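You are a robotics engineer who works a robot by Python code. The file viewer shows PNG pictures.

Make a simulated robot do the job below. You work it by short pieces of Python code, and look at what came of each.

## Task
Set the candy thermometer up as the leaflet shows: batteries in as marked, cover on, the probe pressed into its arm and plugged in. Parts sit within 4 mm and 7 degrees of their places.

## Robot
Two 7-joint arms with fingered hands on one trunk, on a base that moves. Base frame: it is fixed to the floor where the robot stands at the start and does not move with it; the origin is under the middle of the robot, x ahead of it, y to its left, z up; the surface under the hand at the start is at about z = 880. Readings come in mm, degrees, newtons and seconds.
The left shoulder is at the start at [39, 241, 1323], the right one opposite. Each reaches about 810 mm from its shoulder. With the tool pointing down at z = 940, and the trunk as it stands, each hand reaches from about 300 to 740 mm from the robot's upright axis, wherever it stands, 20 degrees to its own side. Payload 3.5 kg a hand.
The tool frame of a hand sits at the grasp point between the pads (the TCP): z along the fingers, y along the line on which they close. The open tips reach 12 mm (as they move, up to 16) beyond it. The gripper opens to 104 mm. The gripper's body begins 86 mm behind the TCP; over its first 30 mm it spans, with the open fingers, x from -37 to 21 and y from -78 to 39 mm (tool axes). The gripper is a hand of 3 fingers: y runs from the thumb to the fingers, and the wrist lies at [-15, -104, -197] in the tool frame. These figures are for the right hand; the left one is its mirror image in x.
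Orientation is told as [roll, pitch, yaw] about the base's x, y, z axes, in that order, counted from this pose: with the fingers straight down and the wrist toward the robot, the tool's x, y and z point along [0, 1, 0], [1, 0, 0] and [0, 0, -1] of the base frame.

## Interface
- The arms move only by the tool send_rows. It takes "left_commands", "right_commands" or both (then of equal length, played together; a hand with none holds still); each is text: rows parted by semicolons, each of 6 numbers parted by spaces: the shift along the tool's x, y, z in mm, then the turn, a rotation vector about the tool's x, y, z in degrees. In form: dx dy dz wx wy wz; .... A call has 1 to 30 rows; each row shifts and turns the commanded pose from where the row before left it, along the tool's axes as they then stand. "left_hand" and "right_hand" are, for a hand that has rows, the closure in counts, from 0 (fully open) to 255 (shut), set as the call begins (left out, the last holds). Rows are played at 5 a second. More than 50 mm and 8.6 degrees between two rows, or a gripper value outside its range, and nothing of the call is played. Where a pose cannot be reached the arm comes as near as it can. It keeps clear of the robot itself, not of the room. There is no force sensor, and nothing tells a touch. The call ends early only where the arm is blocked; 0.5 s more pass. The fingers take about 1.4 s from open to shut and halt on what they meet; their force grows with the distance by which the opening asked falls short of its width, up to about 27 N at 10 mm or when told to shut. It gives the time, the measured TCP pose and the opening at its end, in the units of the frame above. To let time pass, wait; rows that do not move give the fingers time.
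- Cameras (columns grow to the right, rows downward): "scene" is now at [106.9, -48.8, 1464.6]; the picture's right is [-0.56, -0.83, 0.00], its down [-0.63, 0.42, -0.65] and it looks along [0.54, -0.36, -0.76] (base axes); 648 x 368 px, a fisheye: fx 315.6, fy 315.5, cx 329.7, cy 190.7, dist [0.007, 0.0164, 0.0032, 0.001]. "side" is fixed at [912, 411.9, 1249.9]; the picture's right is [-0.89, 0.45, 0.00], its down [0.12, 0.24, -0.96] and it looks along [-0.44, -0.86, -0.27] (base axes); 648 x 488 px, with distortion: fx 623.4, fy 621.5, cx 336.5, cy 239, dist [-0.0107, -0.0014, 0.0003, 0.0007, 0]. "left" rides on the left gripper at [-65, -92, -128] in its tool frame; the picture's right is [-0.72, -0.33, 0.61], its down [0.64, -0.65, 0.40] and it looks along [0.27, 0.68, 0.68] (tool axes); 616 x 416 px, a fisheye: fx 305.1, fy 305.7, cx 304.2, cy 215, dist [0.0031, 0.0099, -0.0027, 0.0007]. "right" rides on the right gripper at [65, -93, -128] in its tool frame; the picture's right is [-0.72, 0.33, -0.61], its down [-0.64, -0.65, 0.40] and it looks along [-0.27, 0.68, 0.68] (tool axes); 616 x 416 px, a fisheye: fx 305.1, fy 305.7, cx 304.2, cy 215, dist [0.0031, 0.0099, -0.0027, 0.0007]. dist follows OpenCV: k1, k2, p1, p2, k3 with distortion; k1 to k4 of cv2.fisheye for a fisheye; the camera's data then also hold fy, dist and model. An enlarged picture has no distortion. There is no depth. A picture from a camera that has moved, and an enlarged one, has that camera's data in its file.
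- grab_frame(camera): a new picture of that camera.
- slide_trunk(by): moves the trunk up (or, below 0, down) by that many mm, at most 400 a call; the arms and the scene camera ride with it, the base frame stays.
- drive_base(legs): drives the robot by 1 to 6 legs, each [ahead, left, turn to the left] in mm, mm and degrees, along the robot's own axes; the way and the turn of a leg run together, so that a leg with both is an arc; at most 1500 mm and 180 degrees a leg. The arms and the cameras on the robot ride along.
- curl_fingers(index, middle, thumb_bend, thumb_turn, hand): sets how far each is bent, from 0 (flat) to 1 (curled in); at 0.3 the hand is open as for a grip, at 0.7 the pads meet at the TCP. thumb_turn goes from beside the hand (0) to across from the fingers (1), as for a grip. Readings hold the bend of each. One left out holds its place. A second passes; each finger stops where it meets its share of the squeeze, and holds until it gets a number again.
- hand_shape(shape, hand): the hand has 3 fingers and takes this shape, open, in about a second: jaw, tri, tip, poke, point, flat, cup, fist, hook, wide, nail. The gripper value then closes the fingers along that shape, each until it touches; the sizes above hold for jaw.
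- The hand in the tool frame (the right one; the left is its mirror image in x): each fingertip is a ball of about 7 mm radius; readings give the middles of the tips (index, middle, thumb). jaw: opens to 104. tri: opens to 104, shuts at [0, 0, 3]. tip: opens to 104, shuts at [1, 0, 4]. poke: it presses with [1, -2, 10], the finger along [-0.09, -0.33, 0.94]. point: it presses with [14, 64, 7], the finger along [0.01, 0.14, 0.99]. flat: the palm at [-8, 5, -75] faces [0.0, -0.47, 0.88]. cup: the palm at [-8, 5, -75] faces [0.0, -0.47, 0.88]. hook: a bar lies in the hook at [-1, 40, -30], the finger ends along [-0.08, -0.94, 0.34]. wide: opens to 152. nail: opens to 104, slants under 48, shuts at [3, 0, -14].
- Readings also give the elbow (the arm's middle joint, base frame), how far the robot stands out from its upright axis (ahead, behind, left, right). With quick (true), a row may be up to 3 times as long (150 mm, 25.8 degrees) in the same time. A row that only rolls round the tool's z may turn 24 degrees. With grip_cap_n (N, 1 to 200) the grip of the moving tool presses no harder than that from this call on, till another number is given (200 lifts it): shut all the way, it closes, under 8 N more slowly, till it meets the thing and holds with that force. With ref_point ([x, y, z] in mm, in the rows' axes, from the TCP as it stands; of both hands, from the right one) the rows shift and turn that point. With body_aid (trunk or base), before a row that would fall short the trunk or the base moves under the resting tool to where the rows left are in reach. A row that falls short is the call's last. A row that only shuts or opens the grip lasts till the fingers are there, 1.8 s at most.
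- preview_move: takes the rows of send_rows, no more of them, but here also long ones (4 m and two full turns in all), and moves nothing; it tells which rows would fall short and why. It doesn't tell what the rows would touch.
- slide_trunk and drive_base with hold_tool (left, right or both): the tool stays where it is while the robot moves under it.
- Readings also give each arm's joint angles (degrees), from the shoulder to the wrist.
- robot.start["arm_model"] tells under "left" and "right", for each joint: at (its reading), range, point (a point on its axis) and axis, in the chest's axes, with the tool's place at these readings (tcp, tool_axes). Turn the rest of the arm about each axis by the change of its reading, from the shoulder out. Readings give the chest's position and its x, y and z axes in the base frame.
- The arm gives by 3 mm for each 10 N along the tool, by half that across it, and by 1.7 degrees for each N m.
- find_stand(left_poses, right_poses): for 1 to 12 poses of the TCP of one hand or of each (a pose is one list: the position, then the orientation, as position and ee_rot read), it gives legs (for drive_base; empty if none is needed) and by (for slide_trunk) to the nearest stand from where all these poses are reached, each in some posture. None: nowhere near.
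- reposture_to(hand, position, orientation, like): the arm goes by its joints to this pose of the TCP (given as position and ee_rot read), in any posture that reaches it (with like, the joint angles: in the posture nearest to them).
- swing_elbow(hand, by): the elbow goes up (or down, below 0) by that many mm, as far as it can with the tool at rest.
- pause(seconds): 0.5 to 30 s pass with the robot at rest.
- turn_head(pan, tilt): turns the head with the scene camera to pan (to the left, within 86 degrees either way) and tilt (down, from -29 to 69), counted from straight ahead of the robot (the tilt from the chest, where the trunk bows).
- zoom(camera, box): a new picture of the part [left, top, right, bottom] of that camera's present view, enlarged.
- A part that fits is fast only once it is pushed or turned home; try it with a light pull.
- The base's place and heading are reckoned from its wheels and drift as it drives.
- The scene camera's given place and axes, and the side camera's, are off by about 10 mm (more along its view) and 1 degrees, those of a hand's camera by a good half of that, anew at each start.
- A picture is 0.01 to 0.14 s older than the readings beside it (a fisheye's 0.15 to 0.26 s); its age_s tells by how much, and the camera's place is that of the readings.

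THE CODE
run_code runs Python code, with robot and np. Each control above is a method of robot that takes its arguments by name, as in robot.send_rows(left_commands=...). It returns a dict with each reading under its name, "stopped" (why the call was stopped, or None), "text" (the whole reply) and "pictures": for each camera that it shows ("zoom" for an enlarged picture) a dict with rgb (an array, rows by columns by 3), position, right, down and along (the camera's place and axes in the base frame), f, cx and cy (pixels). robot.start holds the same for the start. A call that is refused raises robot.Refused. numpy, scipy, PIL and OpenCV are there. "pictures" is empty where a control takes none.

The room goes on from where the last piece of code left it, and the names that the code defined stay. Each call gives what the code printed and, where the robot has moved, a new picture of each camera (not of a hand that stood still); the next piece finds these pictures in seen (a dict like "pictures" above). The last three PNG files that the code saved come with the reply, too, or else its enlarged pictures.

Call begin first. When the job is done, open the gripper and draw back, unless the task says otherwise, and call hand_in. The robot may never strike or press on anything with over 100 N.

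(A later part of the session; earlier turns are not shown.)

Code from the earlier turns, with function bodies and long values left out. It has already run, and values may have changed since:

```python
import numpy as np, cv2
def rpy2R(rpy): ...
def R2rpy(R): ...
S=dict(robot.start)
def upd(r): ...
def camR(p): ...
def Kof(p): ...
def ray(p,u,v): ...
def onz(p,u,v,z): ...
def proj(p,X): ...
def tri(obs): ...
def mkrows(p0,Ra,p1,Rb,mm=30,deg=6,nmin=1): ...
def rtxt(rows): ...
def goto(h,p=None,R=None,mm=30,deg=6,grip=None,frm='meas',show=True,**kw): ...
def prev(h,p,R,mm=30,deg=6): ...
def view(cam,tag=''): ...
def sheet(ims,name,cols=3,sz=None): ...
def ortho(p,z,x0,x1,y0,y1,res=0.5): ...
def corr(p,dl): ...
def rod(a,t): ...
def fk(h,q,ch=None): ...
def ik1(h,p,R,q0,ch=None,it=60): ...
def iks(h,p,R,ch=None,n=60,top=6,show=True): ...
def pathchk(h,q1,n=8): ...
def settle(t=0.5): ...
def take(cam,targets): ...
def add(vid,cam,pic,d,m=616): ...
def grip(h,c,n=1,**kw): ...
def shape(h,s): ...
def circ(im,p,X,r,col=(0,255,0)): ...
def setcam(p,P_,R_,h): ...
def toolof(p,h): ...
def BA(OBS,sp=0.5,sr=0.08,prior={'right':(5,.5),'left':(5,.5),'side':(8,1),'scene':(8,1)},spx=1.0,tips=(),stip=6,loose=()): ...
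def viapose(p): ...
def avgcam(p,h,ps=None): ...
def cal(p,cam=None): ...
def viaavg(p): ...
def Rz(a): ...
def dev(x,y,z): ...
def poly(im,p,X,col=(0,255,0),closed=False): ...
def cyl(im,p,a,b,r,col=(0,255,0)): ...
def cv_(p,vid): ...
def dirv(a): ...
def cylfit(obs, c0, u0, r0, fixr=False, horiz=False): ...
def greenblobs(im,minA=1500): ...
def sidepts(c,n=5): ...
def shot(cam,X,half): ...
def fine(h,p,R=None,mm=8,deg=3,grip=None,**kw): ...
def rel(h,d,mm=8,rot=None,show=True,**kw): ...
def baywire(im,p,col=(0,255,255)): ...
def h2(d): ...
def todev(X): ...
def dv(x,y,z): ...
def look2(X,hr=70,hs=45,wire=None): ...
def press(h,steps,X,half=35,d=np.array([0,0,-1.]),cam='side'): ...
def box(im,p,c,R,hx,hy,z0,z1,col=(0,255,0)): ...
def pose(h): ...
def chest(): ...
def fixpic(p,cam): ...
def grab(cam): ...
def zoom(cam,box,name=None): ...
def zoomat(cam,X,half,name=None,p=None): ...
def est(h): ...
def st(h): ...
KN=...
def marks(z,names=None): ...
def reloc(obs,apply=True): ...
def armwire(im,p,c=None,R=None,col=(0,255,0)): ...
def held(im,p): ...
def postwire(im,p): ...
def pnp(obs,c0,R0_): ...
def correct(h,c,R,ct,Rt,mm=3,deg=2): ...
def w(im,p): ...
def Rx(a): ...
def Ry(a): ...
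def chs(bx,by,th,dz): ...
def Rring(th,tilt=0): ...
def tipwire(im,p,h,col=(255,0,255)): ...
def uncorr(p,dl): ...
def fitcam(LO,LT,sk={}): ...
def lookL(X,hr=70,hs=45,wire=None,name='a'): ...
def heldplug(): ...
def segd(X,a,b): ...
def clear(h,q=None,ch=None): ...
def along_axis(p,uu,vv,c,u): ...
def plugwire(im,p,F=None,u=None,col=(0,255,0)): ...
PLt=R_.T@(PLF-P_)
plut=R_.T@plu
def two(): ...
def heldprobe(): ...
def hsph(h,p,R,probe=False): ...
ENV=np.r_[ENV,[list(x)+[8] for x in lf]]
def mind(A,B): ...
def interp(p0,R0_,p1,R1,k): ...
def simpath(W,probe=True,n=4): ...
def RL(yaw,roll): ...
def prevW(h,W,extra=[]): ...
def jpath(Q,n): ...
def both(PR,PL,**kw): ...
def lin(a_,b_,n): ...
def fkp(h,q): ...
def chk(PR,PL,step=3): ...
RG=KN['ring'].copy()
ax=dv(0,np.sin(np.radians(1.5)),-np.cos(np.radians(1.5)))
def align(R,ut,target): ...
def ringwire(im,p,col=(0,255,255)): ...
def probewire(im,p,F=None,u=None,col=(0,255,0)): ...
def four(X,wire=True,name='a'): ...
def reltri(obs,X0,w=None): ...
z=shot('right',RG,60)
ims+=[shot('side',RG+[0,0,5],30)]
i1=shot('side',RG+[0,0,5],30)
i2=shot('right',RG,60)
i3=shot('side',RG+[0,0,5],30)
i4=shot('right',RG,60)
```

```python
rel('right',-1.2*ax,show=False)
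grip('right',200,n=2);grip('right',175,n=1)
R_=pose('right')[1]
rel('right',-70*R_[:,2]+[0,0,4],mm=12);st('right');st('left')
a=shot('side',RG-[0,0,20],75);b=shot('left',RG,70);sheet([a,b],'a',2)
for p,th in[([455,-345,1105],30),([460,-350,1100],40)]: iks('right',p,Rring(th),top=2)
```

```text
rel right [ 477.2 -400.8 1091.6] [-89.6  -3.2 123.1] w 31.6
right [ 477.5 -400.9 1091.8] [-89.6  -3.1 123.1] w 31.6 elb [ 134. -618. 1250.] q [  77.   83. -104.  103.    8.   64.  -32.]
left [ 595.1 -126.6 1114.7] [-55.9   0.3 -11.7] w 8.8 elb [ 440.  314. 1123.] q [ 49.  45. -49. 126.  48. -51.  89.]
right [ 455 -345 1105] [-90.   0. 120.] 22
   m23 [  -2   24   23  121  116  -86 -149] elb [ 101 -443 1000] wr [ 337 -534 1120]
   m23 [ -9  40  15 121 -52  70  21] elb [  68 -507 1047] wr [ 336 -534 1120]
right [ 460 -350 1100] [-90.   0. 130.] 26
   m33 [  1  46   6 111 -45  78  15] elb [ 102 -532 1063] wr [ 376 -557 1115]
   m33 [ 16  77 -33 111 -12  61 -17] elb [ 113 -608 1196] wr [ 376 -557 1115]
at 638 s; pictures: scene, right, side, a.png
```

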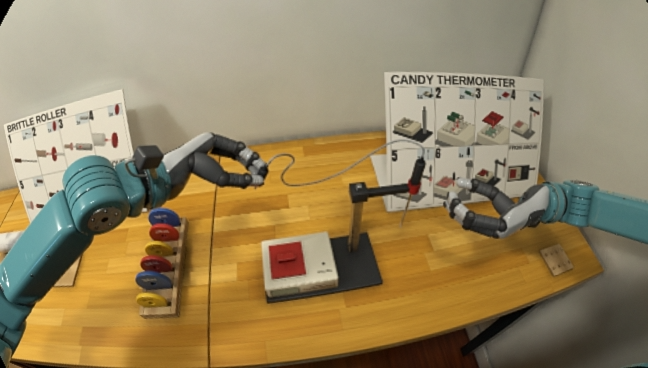

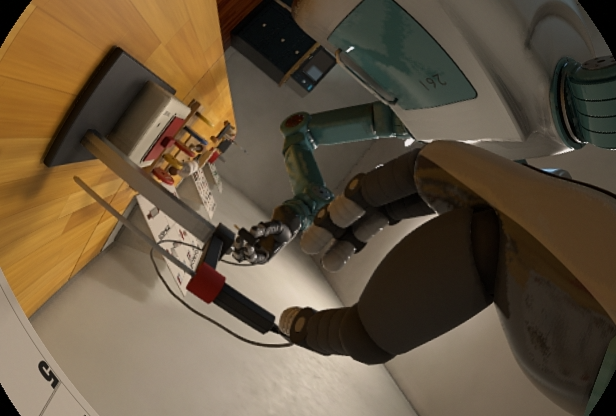

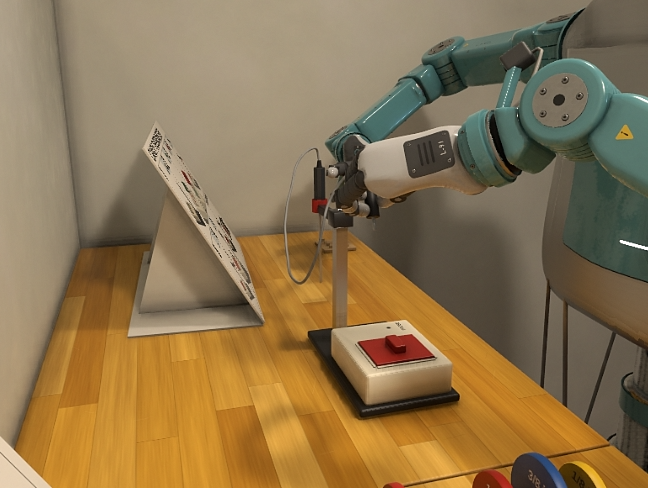

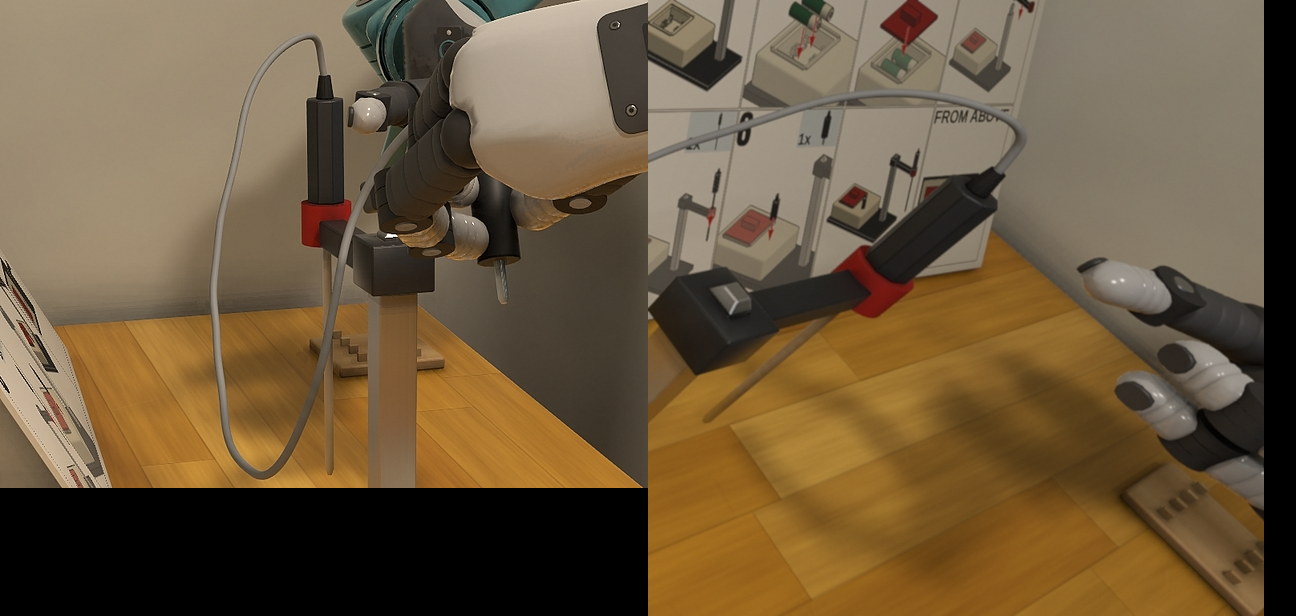

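```python
SK=KN['sock'].copy()
ENV=np.r_[ENV,[list(RG-k*ax)+[9] for k in(10,25,40,55)],[list(RG+k*ax)+[3] for k in(30,60,90,120)]]
ql0=np.array(S['left_joint angles'],float)
RS=RL(38,-84)
qs=ik1('left',np.array([520,-175,1060.]),RS,np.array([40,30,-85,112,130,75,-10.]));print(np.round(qs))
qmid=np.array([52,45,-66,117,112,0,25.])
PLs=[]
for q in jpath([ql0,qmid,qs],8):
    p,R,pts,_=fk('left',q);A=hsph('left',p,R)
    print(np.round(q).astype(int),np.round(p),np.round(R2rpy(R)),'env',mind(A,ENV),'elb',np.round(pts[3]),'wr',np.round(pts[5]),'cab',round(np.linalg.norm(p-RG-[0,0,55])))
def prevL(h,L):
    cur=pose(h);rows=[]
    for p,R in L: rows+=mkrows(cur[0],cur[1],p,R,1e9,1e9,1);cur=(np.array(p,float),R)
    r=robot.preview_move(**{h+'_commands':rtxt(rows)});print(r['text'])
L=[fkp('left',q) for q in jpath([ql0,qmid,qs],12)]
prevL('left',L+lin(L[-1],(SK+[-4,5,17],RS),5))
```

```text
[ 34.  17. -87. 123. 125.  94. -19.]
[ 50  45 -51 125  56 -44  81] [ 569. -141. 1116.] [-59.  -0. -20.] env (111, 0, 0) elb [ 442.  314. 1124.] wr [ 530.   61. 1205.] cab 226
[ 50  45 -53 124  64 -38  73] [ 548. -152. 1120.] [-62.  -2. -26.] env (101, 0, 0) elb [ 443.  313. 1124.] wr [ 532.   57. 1196.] cab 212
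[ 50  45 -55 123  72 -32  65] [ 532. -161. 1129.] [-66.  -4. -31.] env (99, 0, 0) elb [ 443.  312. 1124.] wr [ 533.   55. 1186.] cab 203
[ 51  45 -57 121  80 -25  57] [ 523. -168. 1139.] [-71.  -7. -33.] env (101, 0, 0) elb [ 444.  312. 1124.] wr [ 534.   52. 1177.] cab 198
[ 51  45 -60 120  88 -19  49] [ 520. -173. 1149.] [-75.  -9. -33.] env (105, 0, 0) elb [ 445.  311. 1124.] wr [ 536.   50. 1167.] cab 195
[ 51  45 -62 119  96 -13  41] [ 525. -175. 1158.] [-80. -12. -31.] env (108, 0, 0) elb [ 445.  310. 1125.] wr [ 536.   48. 1157.] cab 193
[ 52  45 -64 118 104  -6  33] [ 537. -177. 1163.] [-83. -13. -28.] env (109, 0, 0) elb [ 446.  310. 1125.] wr [ 537.   46. 1147.] cab 192
[ 52  45 -66 117 112   0  25] [ 553. -176. 1164.] [-86. -14. -23.] env (108, 0, 0) elb [ 446.  309. 1125.] wr [ 537.   45. 1137.] cab 193
[ 50  41 -69 118 114  12  19] [ 553. -191. 1169.] [-92. -16. -16.] env (102, 0, 0) elb [ 444.  294. 1108.] wr [ 515.   23. 1118.] cab 180
[ 47  38 -71 119 115  24  14] [ 554. -200. 1169.] [-97. -17.  -7.] env (97, 0, 0) elb [ 441.  279. 1092.] wr [ 491.    3. 1101.] cab 172
[ 45  34 -74 119 117  35   8] [ 556. -205. 1164.] [-101.  -15.    1.] env (90, 0, 0) elb [ 436.  263. 1077.] wr [ 464.  -15. 1087.] cab 166
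[ 43  31 -76 120 118  47   3] [ 556. -205. 1153.] [-102.  -12.    9.] env (81, 0, 0) elb [ 429.  247. 1062.] wr [ 436.  -32. 1077.] cab 163
[ 41  27 -79 121 120  59  -3] [ 555. -202. 1136.] [-101.   -9.   17.] env (70, 0, 0) elb [ 420.  231. 1048.] wr [ 407.  -48. 1069.] cab 164
[ 38  24 -82 122 122  71  -8] [ 549. -196. 1114.] [-97.  -5.  25.] env (60, 0, 0) elb [ 410.  215. 1036.] wr [ 377.  -62. 1065.] cab 169
[ 36  20 -84 122 123  82 -14] [ 538. -187. 1088.] [-92.  -2.  32.] env (59, 0, 0) elb [ 399.  199. 1024.] wr [ 346.  -73. 1064.] cab 181
[ 34  17 -87 123 125  94 -19] [ 520. -175. 1060.] [-84.   0.  38.] env (71, 0, 0) elb [ 386.  182. 1014.] wr [ 316.  -84. 1066.] cab 200
left hand would fall short: row 23, 24 (row 23: the arm would meet the robot's body; short by 8.0 mm and 2.0 degrees; another posture of the arm reaches the last pose; with body_aid the robot looks for a place from which the rows are in reach)
left fingertips at the last pose, as now bent (base frame): [[532.0, -189.0, 955.0], [531.0, -188.0, 937.0], [512.0, -202.0, 946.0]]
at 638 s; pictures: scene, side
```

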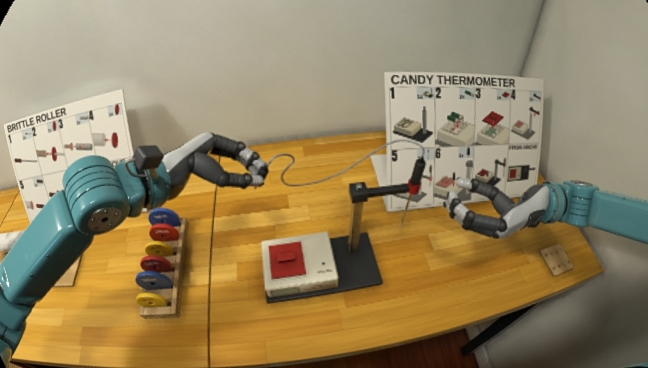

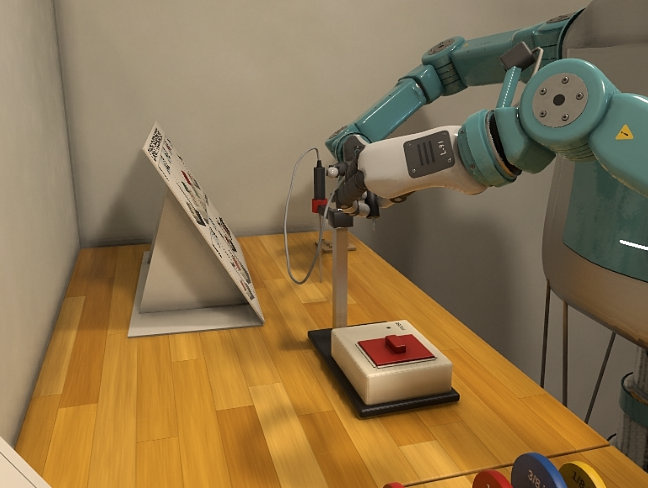

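```python
for back,yaw in[(70,42),(90,48)]:
    sh=back*dirv(-12.3);RS=RL(yaw,-84)
    qs=ik1('left',np.array([520,-180,1020.])+sh,RS,np.array([40,20,-85,105,120,85,-10.]));print(back,yaw,np.round(qs),np.round(fk('left',qs)[2][3]-sh))
    L=[fkp('left',q) for q in jpath([ql0,qmid,qs],12)]
    prevL('left',L+lin(L[-1],(SK+[-4,5,12]+sh,RS),5))
    iks('left',SK+[-4,5,17]+sh,RS,top=2)
```

```text
70 42 [ 36.  13. -82. 106. 129.  87. -10.] [ 329.  176. 1019.]
every row is in reach
left fingertips at the last pose, as now bent (base frame): [[601.0, -202.0, 950.0], [600.0, -201.0, 932.0], [582.0, -217.0, 941.0]]
left [ 588.  -208.6  946.2] [-84.   0.  42.] 11
   m31 [ 29   8 -80  89 119  78   0] elb [360 144 999] wr [ 378 -132  952]
   m13 [  61    2 -121   89  -25 -102 -154] elb [ 468   92 1094] wr [ 378 -132  952]
90 48 [ 37.   8. -80.  99. 128.  90. -10.] [ 308.  155. 1019.]
every row is in reach
left fingertips at the last pose, as now bent (base frame): [[620.0, -205.0, 950.0], [619.0, -204.0, 933.0], [603.0, -222.0, 942.0]]
left [ 607.5 -212.9  946.2] [-84.   0.  48.] 9
   m26 [ 29   3 -77  82 118  80   0] elb [ 357  115 1000] wr [ 391 -158  952]
   m11 [  61   -2 -119   82  -21 -104 -154] elb [ 462   72 1095] wr [ 391 -158  952]
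at 638 s; pictures: scene, side
```

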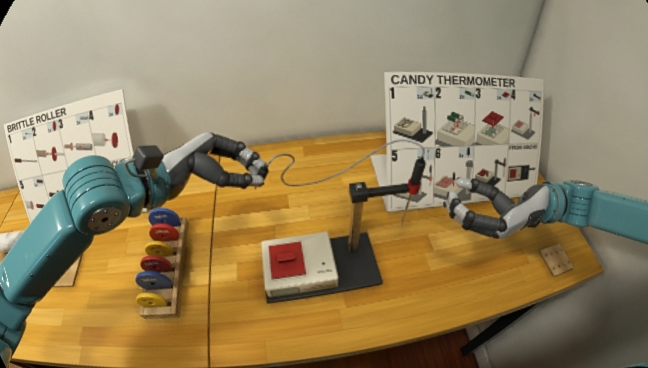

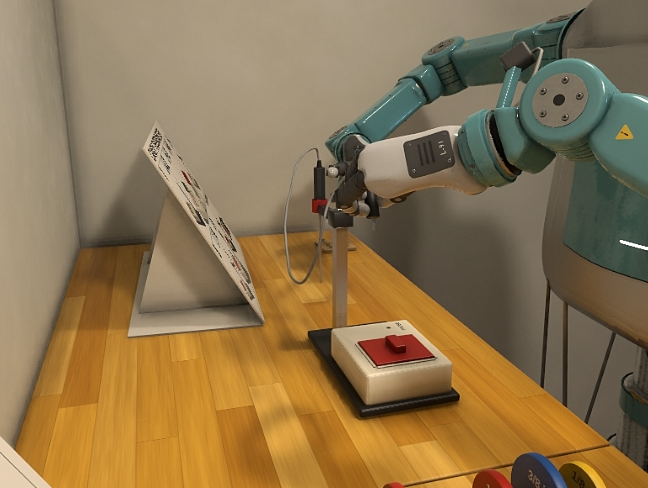

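```python
upd(robot.drive_base(legs=[[-80,0,0]]));settle();st('left');st('right')
a=shot('left',KN['post'],60);b=shot('left',KN['sock']+[20,20,0],60);c=shot('right',KN['post'],50);d=shot('right',KN['sock'],40)
sheet([marks(z,['post','sock','cB','cC','K1','K2','K3']) for z in(a,b,c,d) if z is not None],'a',2)
```

```text
left [ 518.6 -109.7 1114.5] [-55.9  -0.  -11.6] w 8.5 elb [ 362.  332. 1125.] q [ 49.  45. -49. 126.  47. -50.  89.]
right [ 401.4 -385.8 1090.7] [-89.6  -3.1 123.1] w 31.6 elb [  59. -604. 1248.] q [  77.   83. -104.  103.    8.   64.  -32.]
at 640 s; pictures: scene, right, left, side, a.png
```

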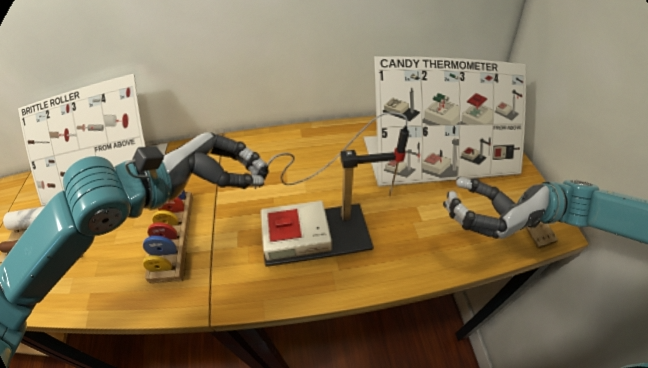

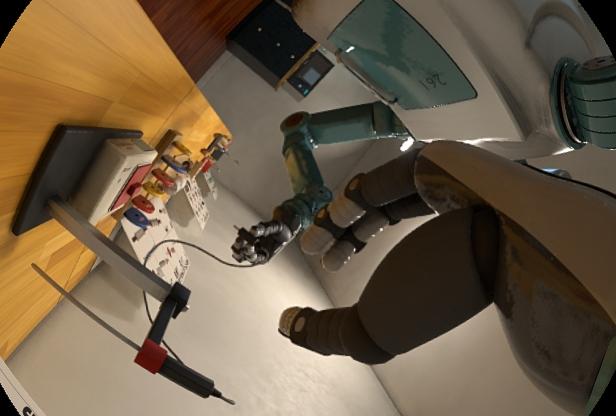

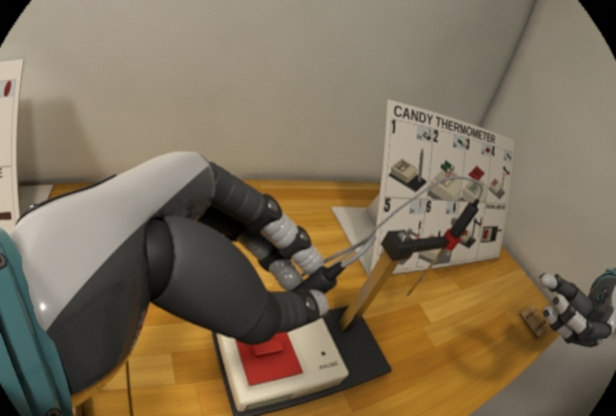

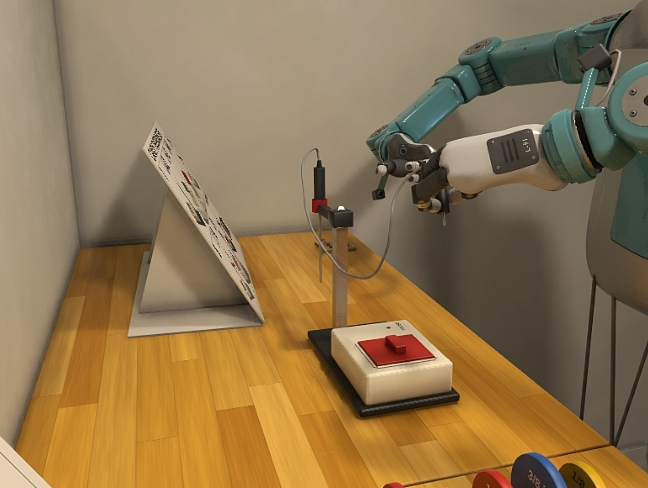

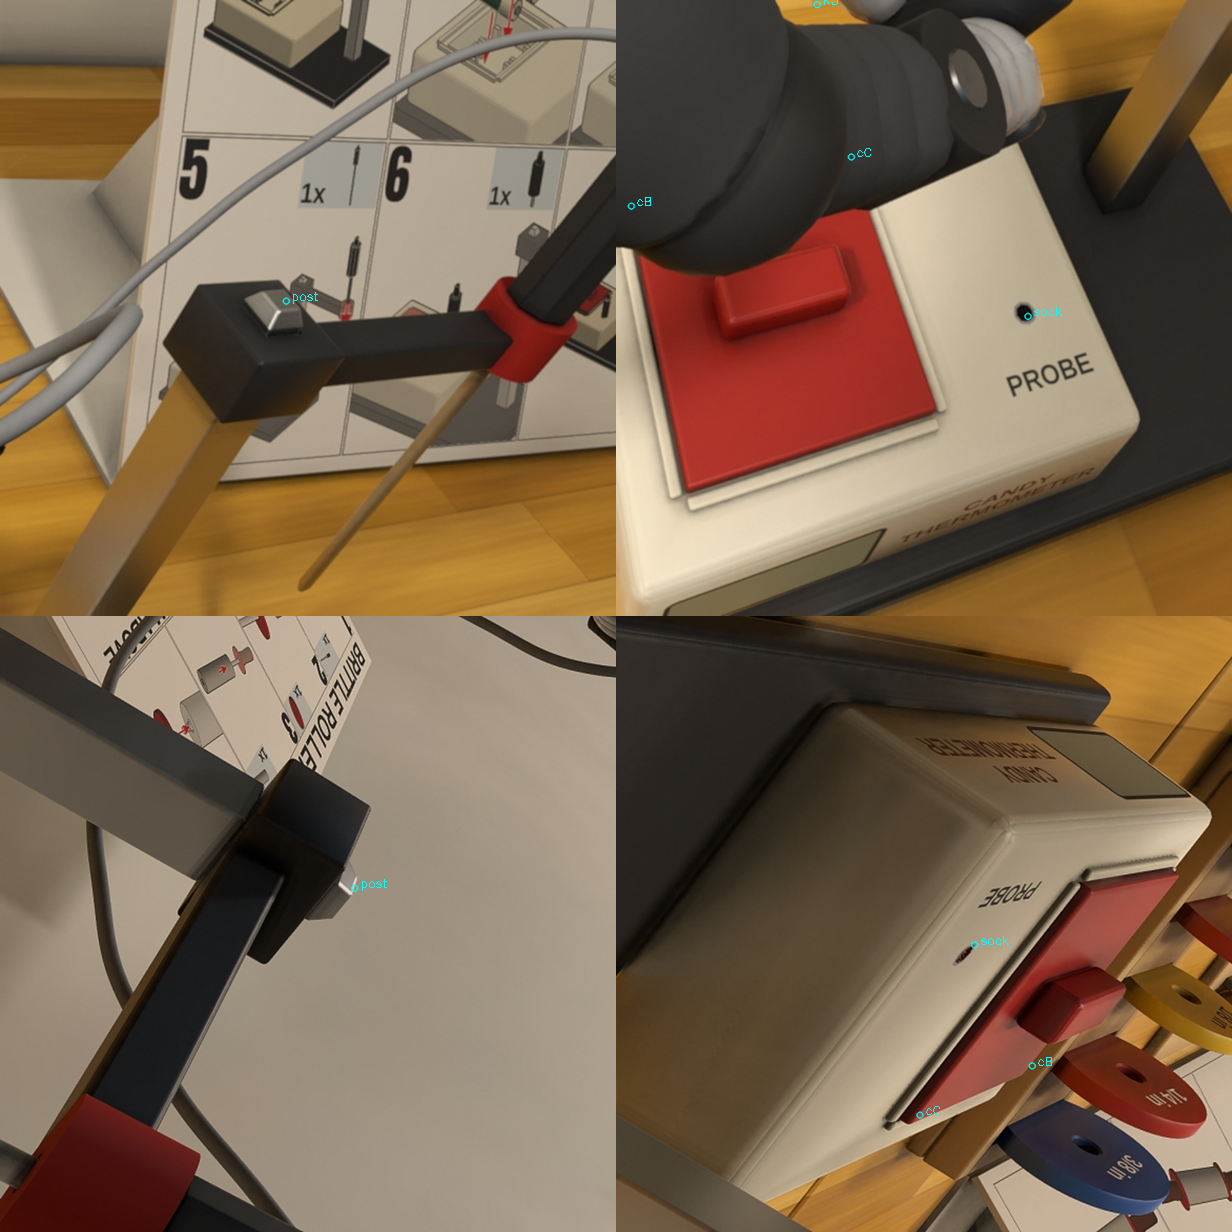

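```python
reloc([(a,'post',276,299),(b,'sock',409,313),(c,'post',348,281),(d,'sock',348,339),(d,'cC',295,506)])
ql0=np.array(S['left_joint angles'],float);RS=RL(45,-84)
qs=ik1('left',np.array([515,-185,1025.]),RS,np.array([36,11,-82,103,128,88,-10.]));print(np.round(qs))
L=[fkp('left',q) for q in jpath([ql0,qmid,qs],15)]
for p,R in L[::3]+[L[-1]]:
    A=hsph('left',p,R);print(np.round(p),np.round(R2rpy(R)),'env',mind(A,ENV)[0],'R',mind(A,hsph('right',*pose('right')))[0],'cab',round(np.linalg.norm(p-RG-[0,0,55])))
both(None,L[:15]);print(S['left_gripper_width'])
both(None,L[15:]);settle();print(S['left_gripper_width'],S['left_fingertips'])
F,u=heldplug()
zs=[shot('side',F-5*u,35),shot('right',F-5*u,35),shot('left',F-15*u,50)]
ims=[z['rgb'].copy() for z in zs]
for im,z in zip(ims,zs):plugwire(im,z,F,u)
sheet(ims,'a',2)
```

```text
[-2.18, 0.6, 0.08, 0.23] [1.3 1.2 0.5 0.8 0.3]
[ 36.  10. -81. 103. 128.  89. -11.]
[ 502. -118. 1114.] [-57.  -0. -16.] env 139 R 262 cab 249
[ 467. -138. 1121.] [-63.  -2. -27.] env 139 R 232 cab 238
[ 446. -151. 1135.] [-70.  -6. -32.] env 143 R 218 cab 234
[ 442. -158. 1152.] [-77. -10. -33.] env 147 R 214 cab 231
[ 457. -161. 1163.] [-83. -13. -28.] env 147 R 217 cab 224
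[ 483. -169. 1166.] [-90. -15. -18.] env 131 R 217 cab 208
[ 508. -188. 1161.] [-98. -14.  -4.] env 106 R 210 cab 184
[ 528. -197. 1139.] [-101.  -10.   10.] env 79 R 207 cab 169
[ 538. -198. 1102.] [-99.  -5.  24.] env 54 R 207 cab 167
[ 531. -192. 1057.] [-91.  -1.  37.] env 52 R 199 cab 184
[ 515. -185. 1025.] [-84.   0.  45.] env 66 R 179 cab 205
right [ 399.3 -385.8 1090.9] [-89.6  -3.1 123.2] w 31.6 elb [  57. -604. 1246.] q [  77.   83. -104.  103.    8.   64.  -32.]
left [ 472.9 -161.2 1163.8] [-86.2 -14.1 -23. ] w 9.7 elb [ 346.  311. 1086.] q [ 41.  40. -52. 117.  88. -10.  43.]
9.7
right [ 399.3 -385.7 1091. ] [-89.6  -3.1 123.2] w 31.6 elb [  60. -606. 1248.] q [  77.   83. -104.  104.    8.   64.  -32.]
left [ 518.7 -185.8 1033.4] [-85.9  -0.5  43.5] w 8.9 elb [176. 123. 974.] q [  7.  -3. -49. 104. 107.  55. -27.]
8.9 [[-9.3, 9.7, 3.8], [9.1, 10.0, 2.6], [-0.2, -12.1, 2.7]]
at 650 s; pictures: scene, left, side, a.png
```

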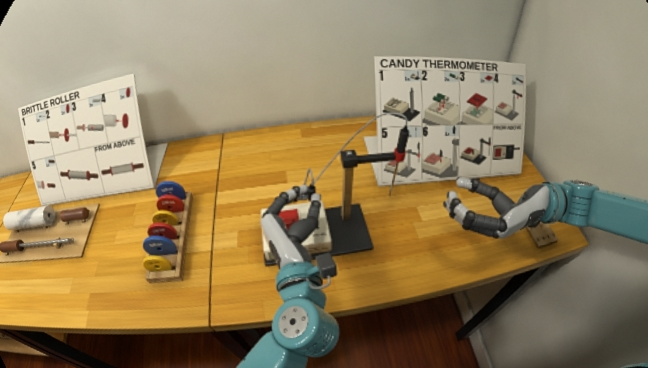

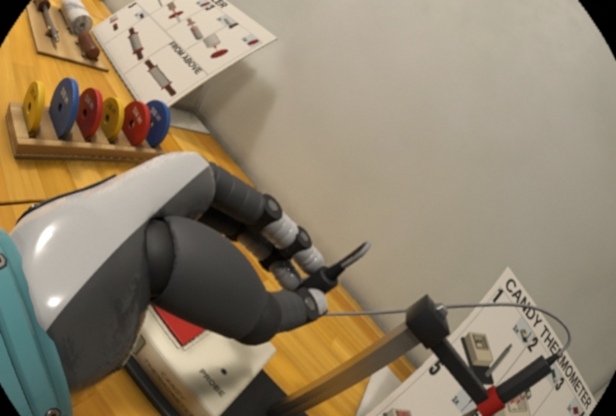

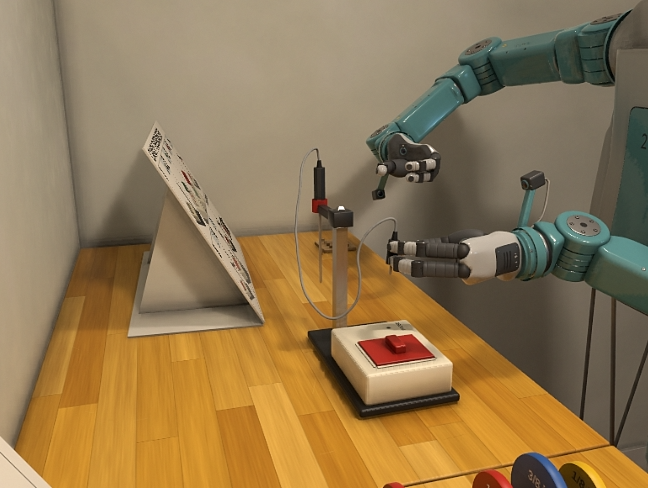

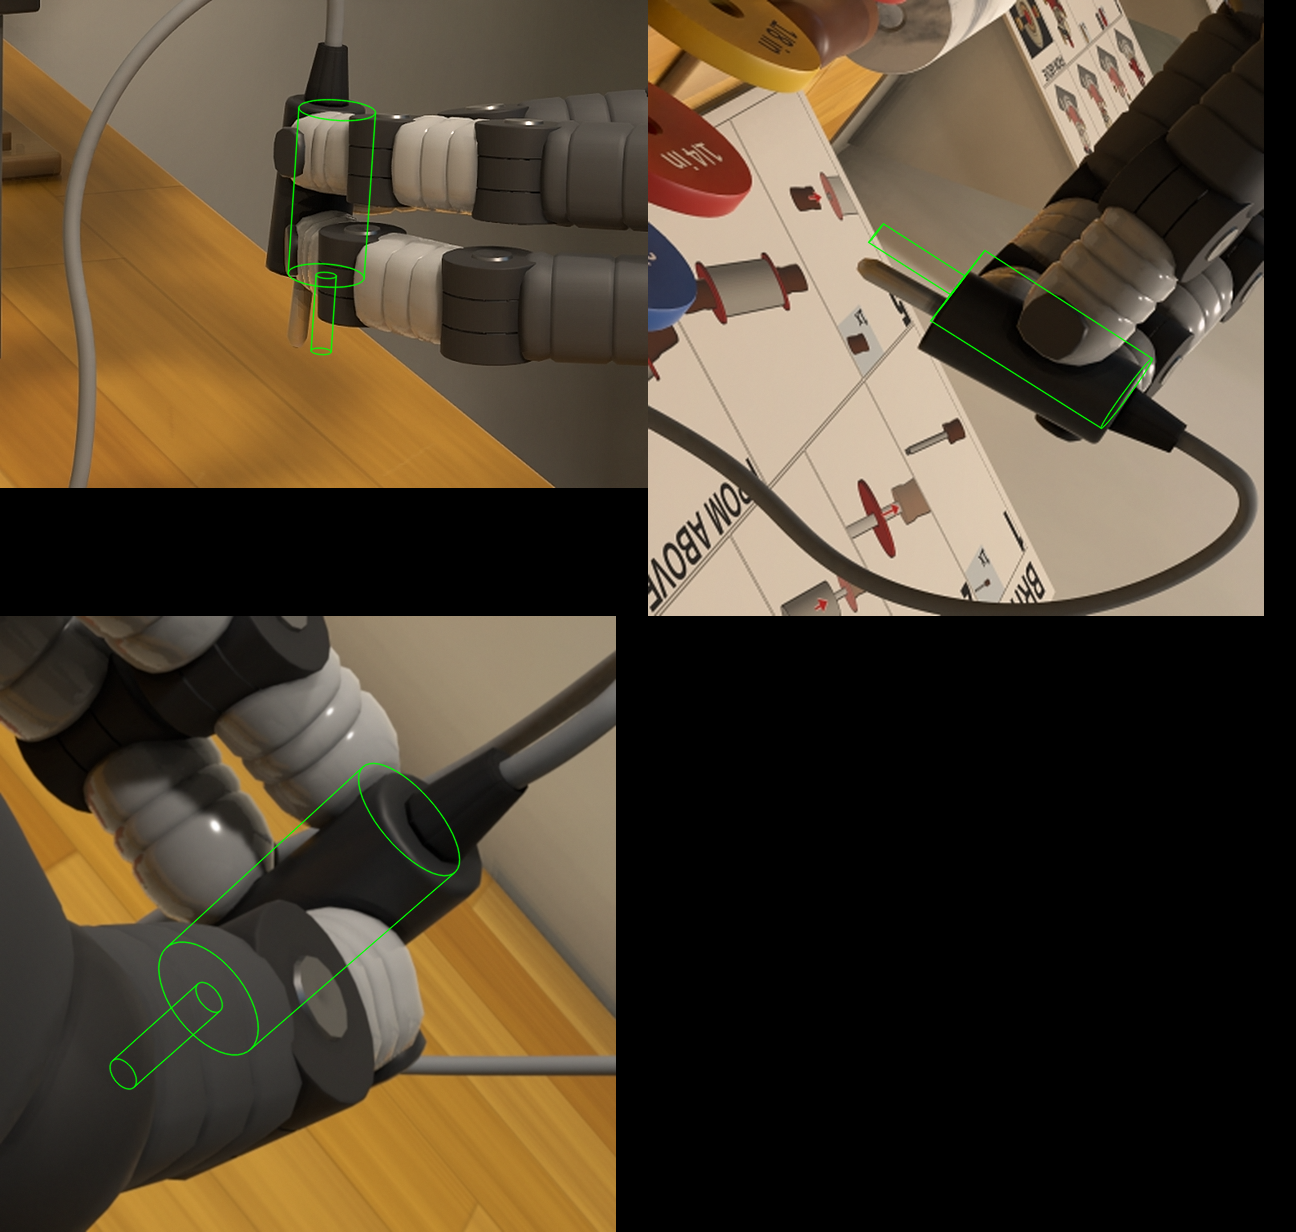

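```python
zS,zR,zL=zs
c,u,r,res=cylfit([(zL,262,264),(zL,340,189),(zL,410,324),(zL,475,274),(zR,277,352),(zR,382,412),(zR,320,275),(zR,362,298),(zS,283,115),(zS,268,262)],F-15*u,u,6.7,fixr=True)
print(c,u*100,res)
T1,e1=tri([(zS,297,346),(zR,211,265)]);T2,e2=tri([(zS,335,45),(zR,531,439),(zL,512,154)]);print(T1,e1,T2,e2,(T1-T2)/np.linalg.norm(T1-T2)*100,np.linalg.norm(T1-T2))
print(along_axis(zR,296,310,c,u),along_axis(zR,211,265,c,u),along_axis(zS,297,346,c,u),along_axis(zR,531,439,c,u))
P_,R_=est('left');Fp=c+along_axis(zR,296,310,c,u)*u
print('tool',R_.T@(Fp-P_),R_.T@u*100,'was',PLt,plut*100, R_.T@(T1-P_),R_.T@(T2-P_))
prev('left',SK+[-7,7,17],RL(45,-80))
prev('left',SK+[-7,7,17],RL(40,-80))
```

```text
[ 525.2 -192.6 1030.8] [ 11.5   1.7 -99.3] [-0.2  0.7  0.3  0.3  0.1  0.4 -0.3 -0.2 -0.3 -0.7]
[ 528.  -192.1 1002.9] [0.5, 0.5] [ 521.5 -193.  1056.5] [0.5, 0.4, 0.2] [ 12.1   1.7 -99.2] 54.041296470444806
14.398154190896955 28.20637598298011 27.87890473779872 -25.749387656387178
tool [16.   1.1 11.9] [98.7  8.6 13.6] was [17.  -0.6  8.1] [99.5  0.3 10.1] [29.5  2.1 13.6] [-23.7  -2.8   6. ]
every row is in reach
left fingertips at the last pose, as now bent (base frame): [[531.0, -187.0, 953.0], [529.0, -184.0, 936.0], [514.0, -201.0, 945.0]]
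every row is in reach
left fingertips at the last pose, as now bent (base frame): [[531.0, -188.0, 953.0], [529.0, -184.0, 936.0], [513.0, -201.0, 945.0]]
at 650 s; pictures: scene, side
```

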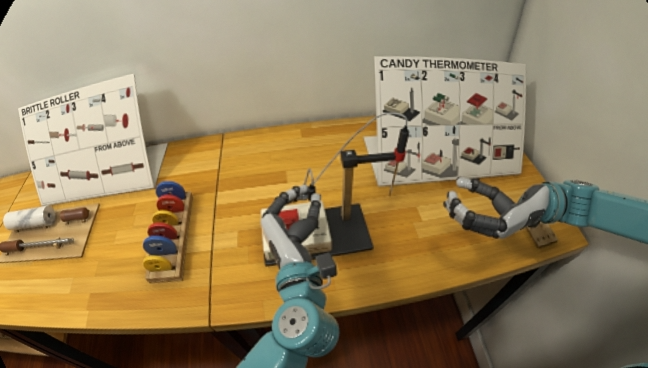

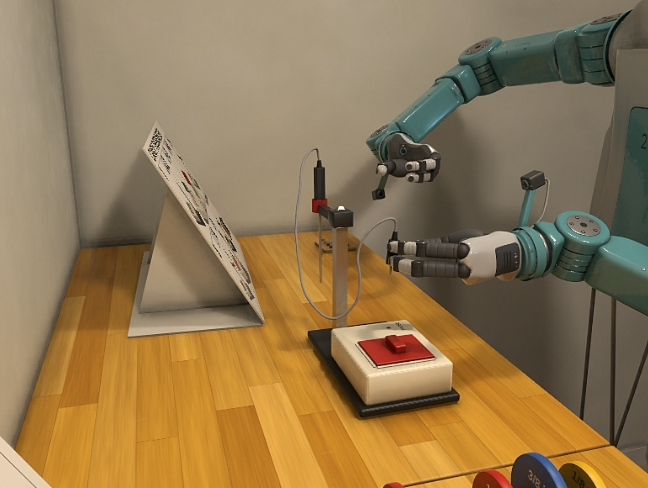

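```python
plut=np.array([0.988,0.07,0.137]);plut/=np.linalg.norm(plut);PLt=R_.T@(Fp-P_);PINt=R_.T@(T1-P_)
ut=np.array([0.988,0.045,0.145]);ut/=np.linalg.norm(ut)
RS=align(RL(43,-82),ut,np.array([0,0,-1.]));print(R2rpy(RS))
fine('left',SK+[0,0,7]-RS@PINt,RS,mm=10);st('left');print(S['left_fingertips'])
def sockviews(X=None,name='a'):
    X=SK+[0,0,10] if X is None else X
    zs=[shot('side',X,36),shot('right',X,35),shot('left',X,55)]
    p=grab('scene');uu,vv=proj(p,X)[0];uu-=7;vv+=4;zs.append(zoom('scene',[uu-36,vv-31,uu+36,vv+31]))
    sheet(zs,name,2);return zs
zs=sockviews()
```

```text
[-81.7   2.6  43. ]
fine left [ 517.  -192.3  966.6] [-81.4   3.   43.1] err [ 0.2  0.2 -0.8] w 8.4
left [ 517.3 -192.8  965.9] [-81.4   3.   43. ] w 8.4 elb [186. 132. 974.] q [  9.  -1. -53.  94. 109.  57. -19.]
[[-9.3, 9.7, 3.8], [9.1, 10.0, 2.6], [-0.2, -12.1, 2.7]]
at 652 s; pictures: scene, left, side, a.png
```

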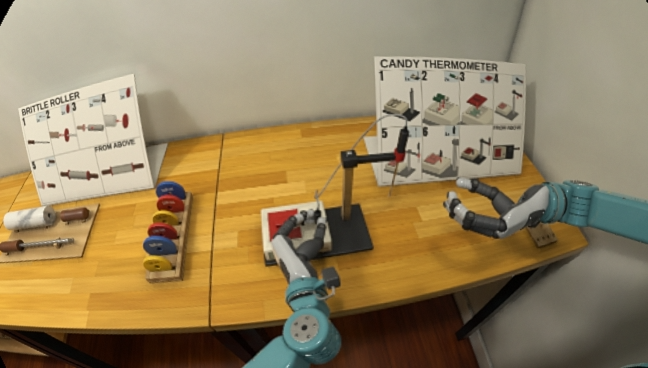

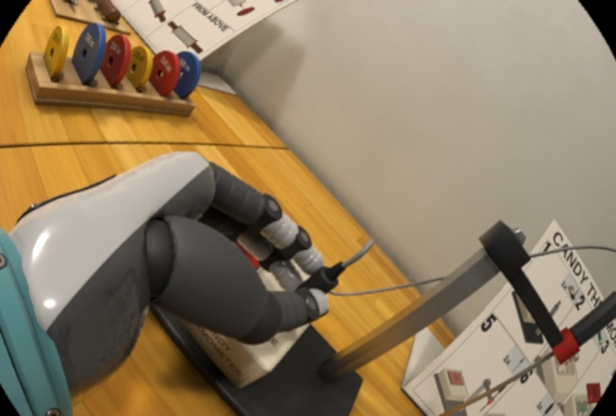

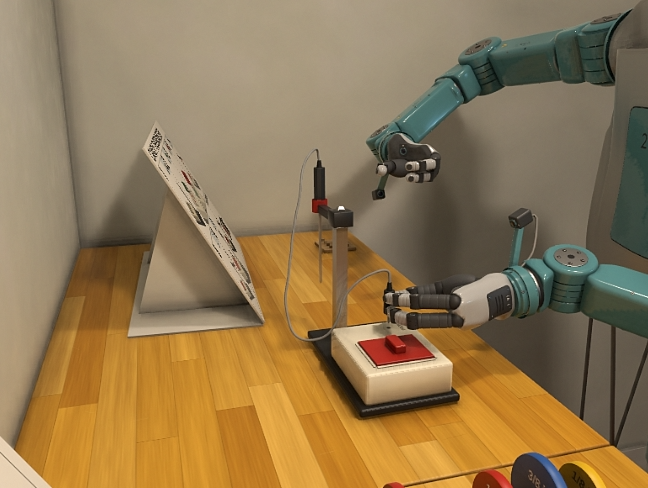

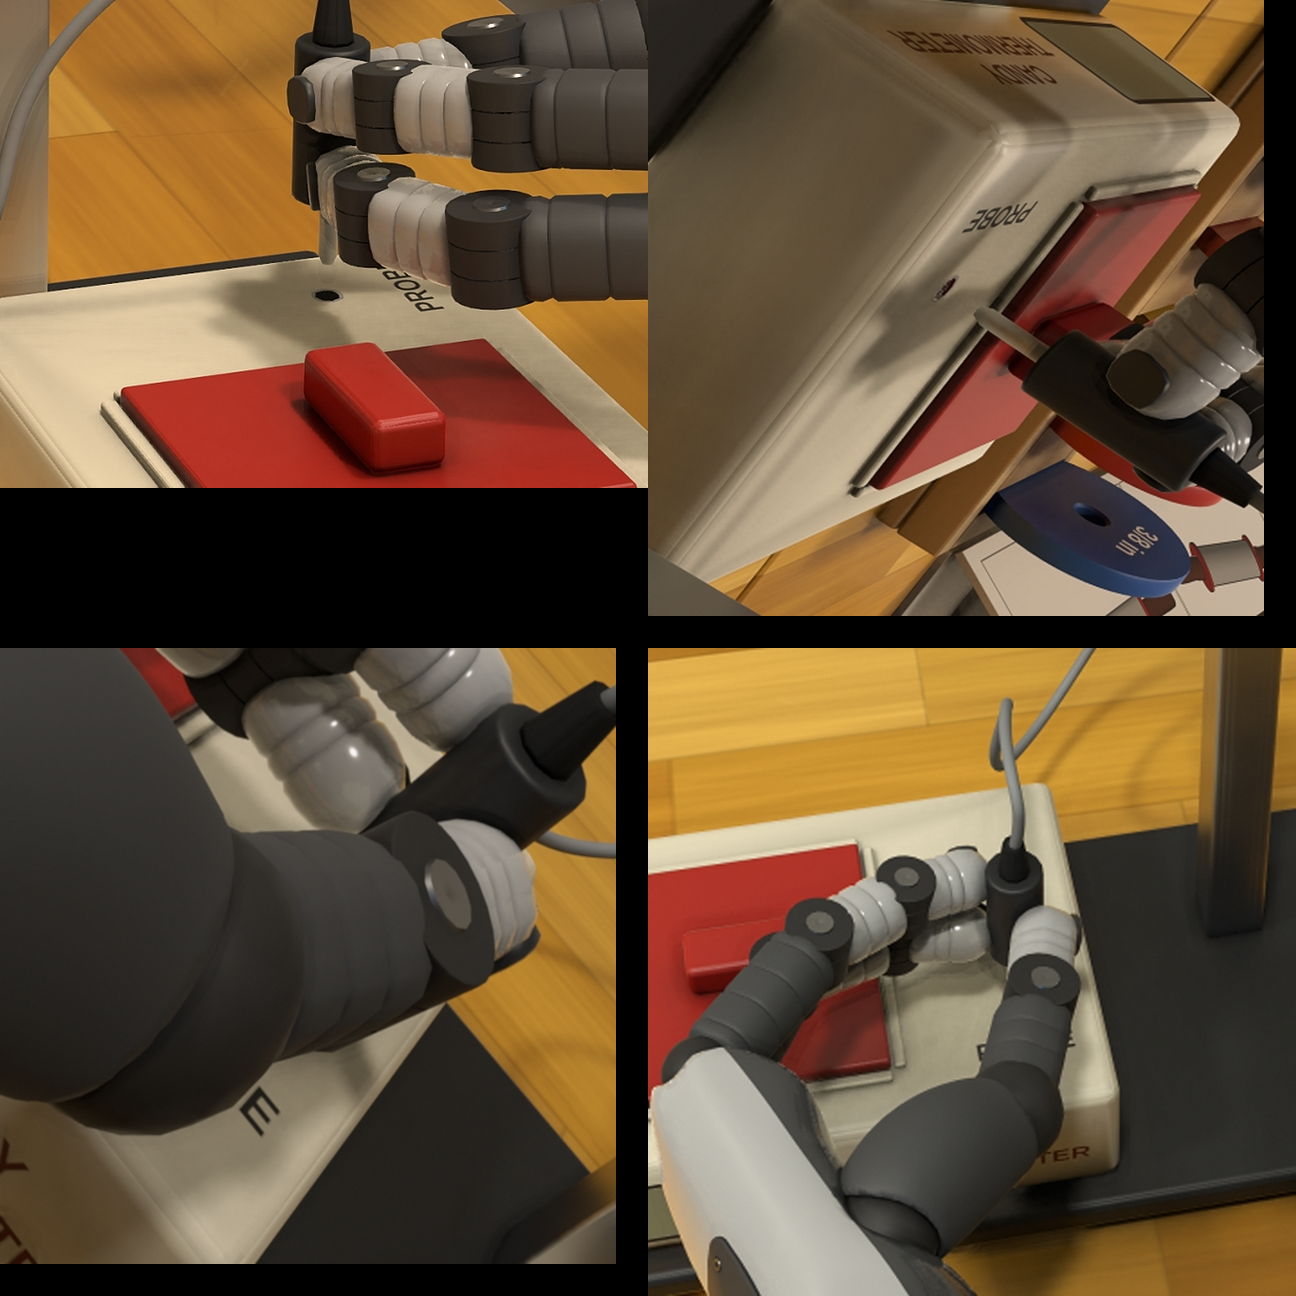

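```python
D,e=reltri([(zs[0],(327,295),(328,264)),(zs[1],(297,288),(328,311))],SK);print(D,e)
rel('left',[-D[0],-D[1],-(D[2]-1.5)],mm=3)
def two2(X,h=22,name='a'):
    zs=[shot('side',X,h),shot('right',X,h)];sheet(zs,name,2);return zs
zs=two2(SK+[0,0,6])
```

```text
[-0.1 -0.4  6.1] [0.16, 0.16]
rel left [ 516.7 -192.4  962.2] [-81.4   3.   43.1] w 8.4
at 653 s; pictures: scene, left, side, a.png
```

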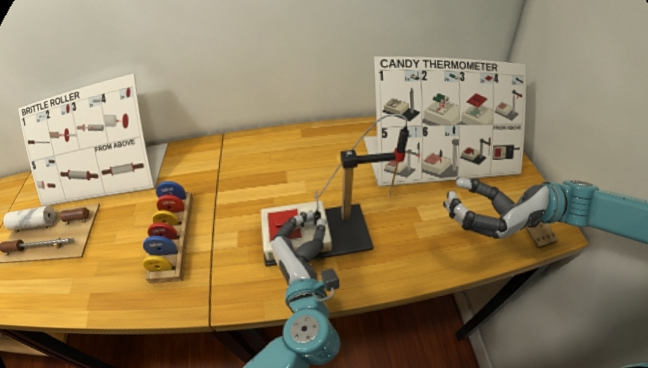

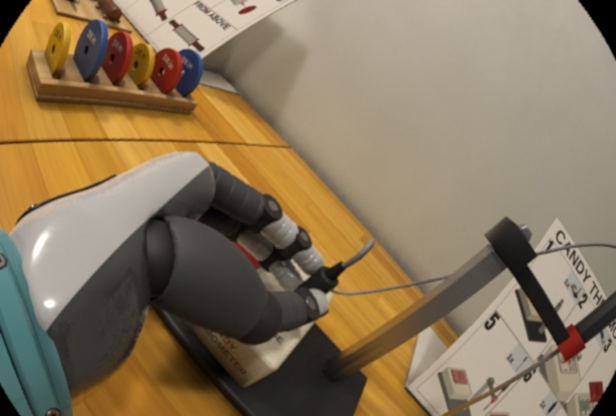

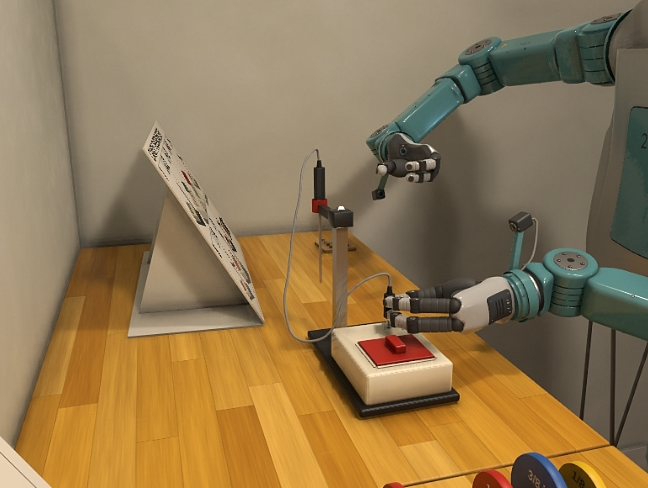

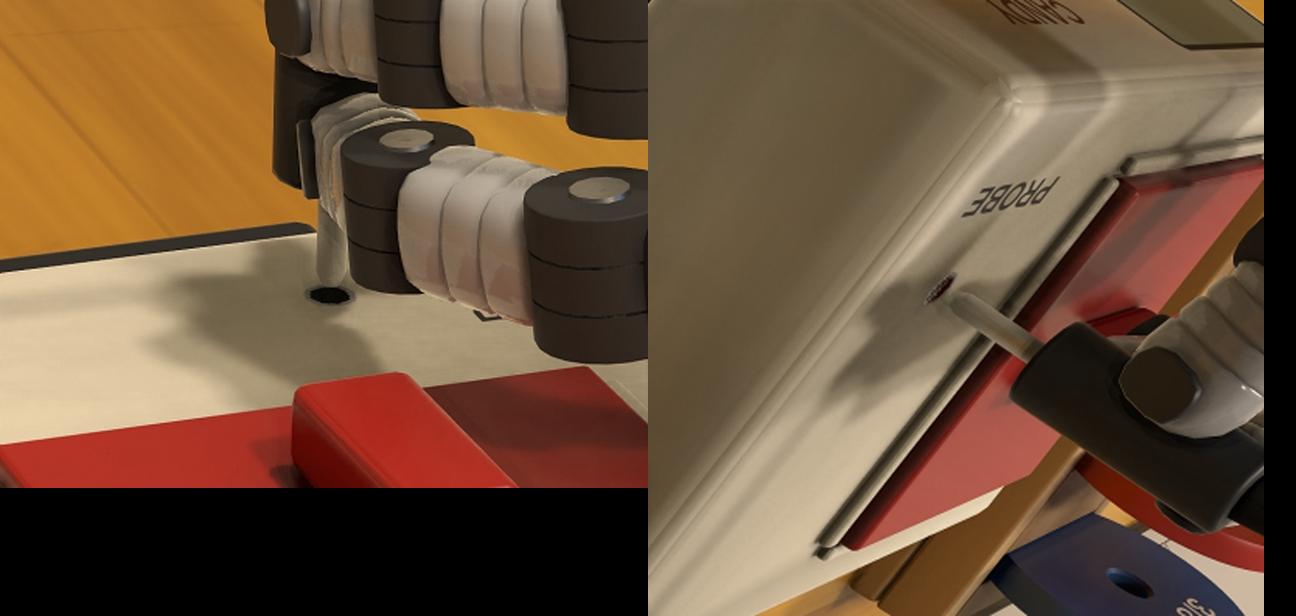

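```python
ims=[]
for s in(4,3.5):
    rel('left',[0.1,0,-s],mm=1.5);print(S['left_fingertips'])
    ims+=[shot('side',SK+[0,0,8],36),shot('right',SK+[0,0,12],26)]
sheet(ims,'a',2)
```

```text
rel left [ 517.2 -192.1  957.1] [-81.4   2.9  43.1] w 8.3
[[-9.3, 9.7, 3.8], [9.1, 10.0, 2.6], [-0.2, -12.1, 2.7]]
rel left [ 517.6 -192.3  954.9] [-81.6   3.   43.1] w 8.3
[[-9.3, 9.7, 3.8], [9.1, 10.0, 2.6], [-1.4, -11.8, 3.4]]
at 656 s; pictures: scene, left, side, a.png
```

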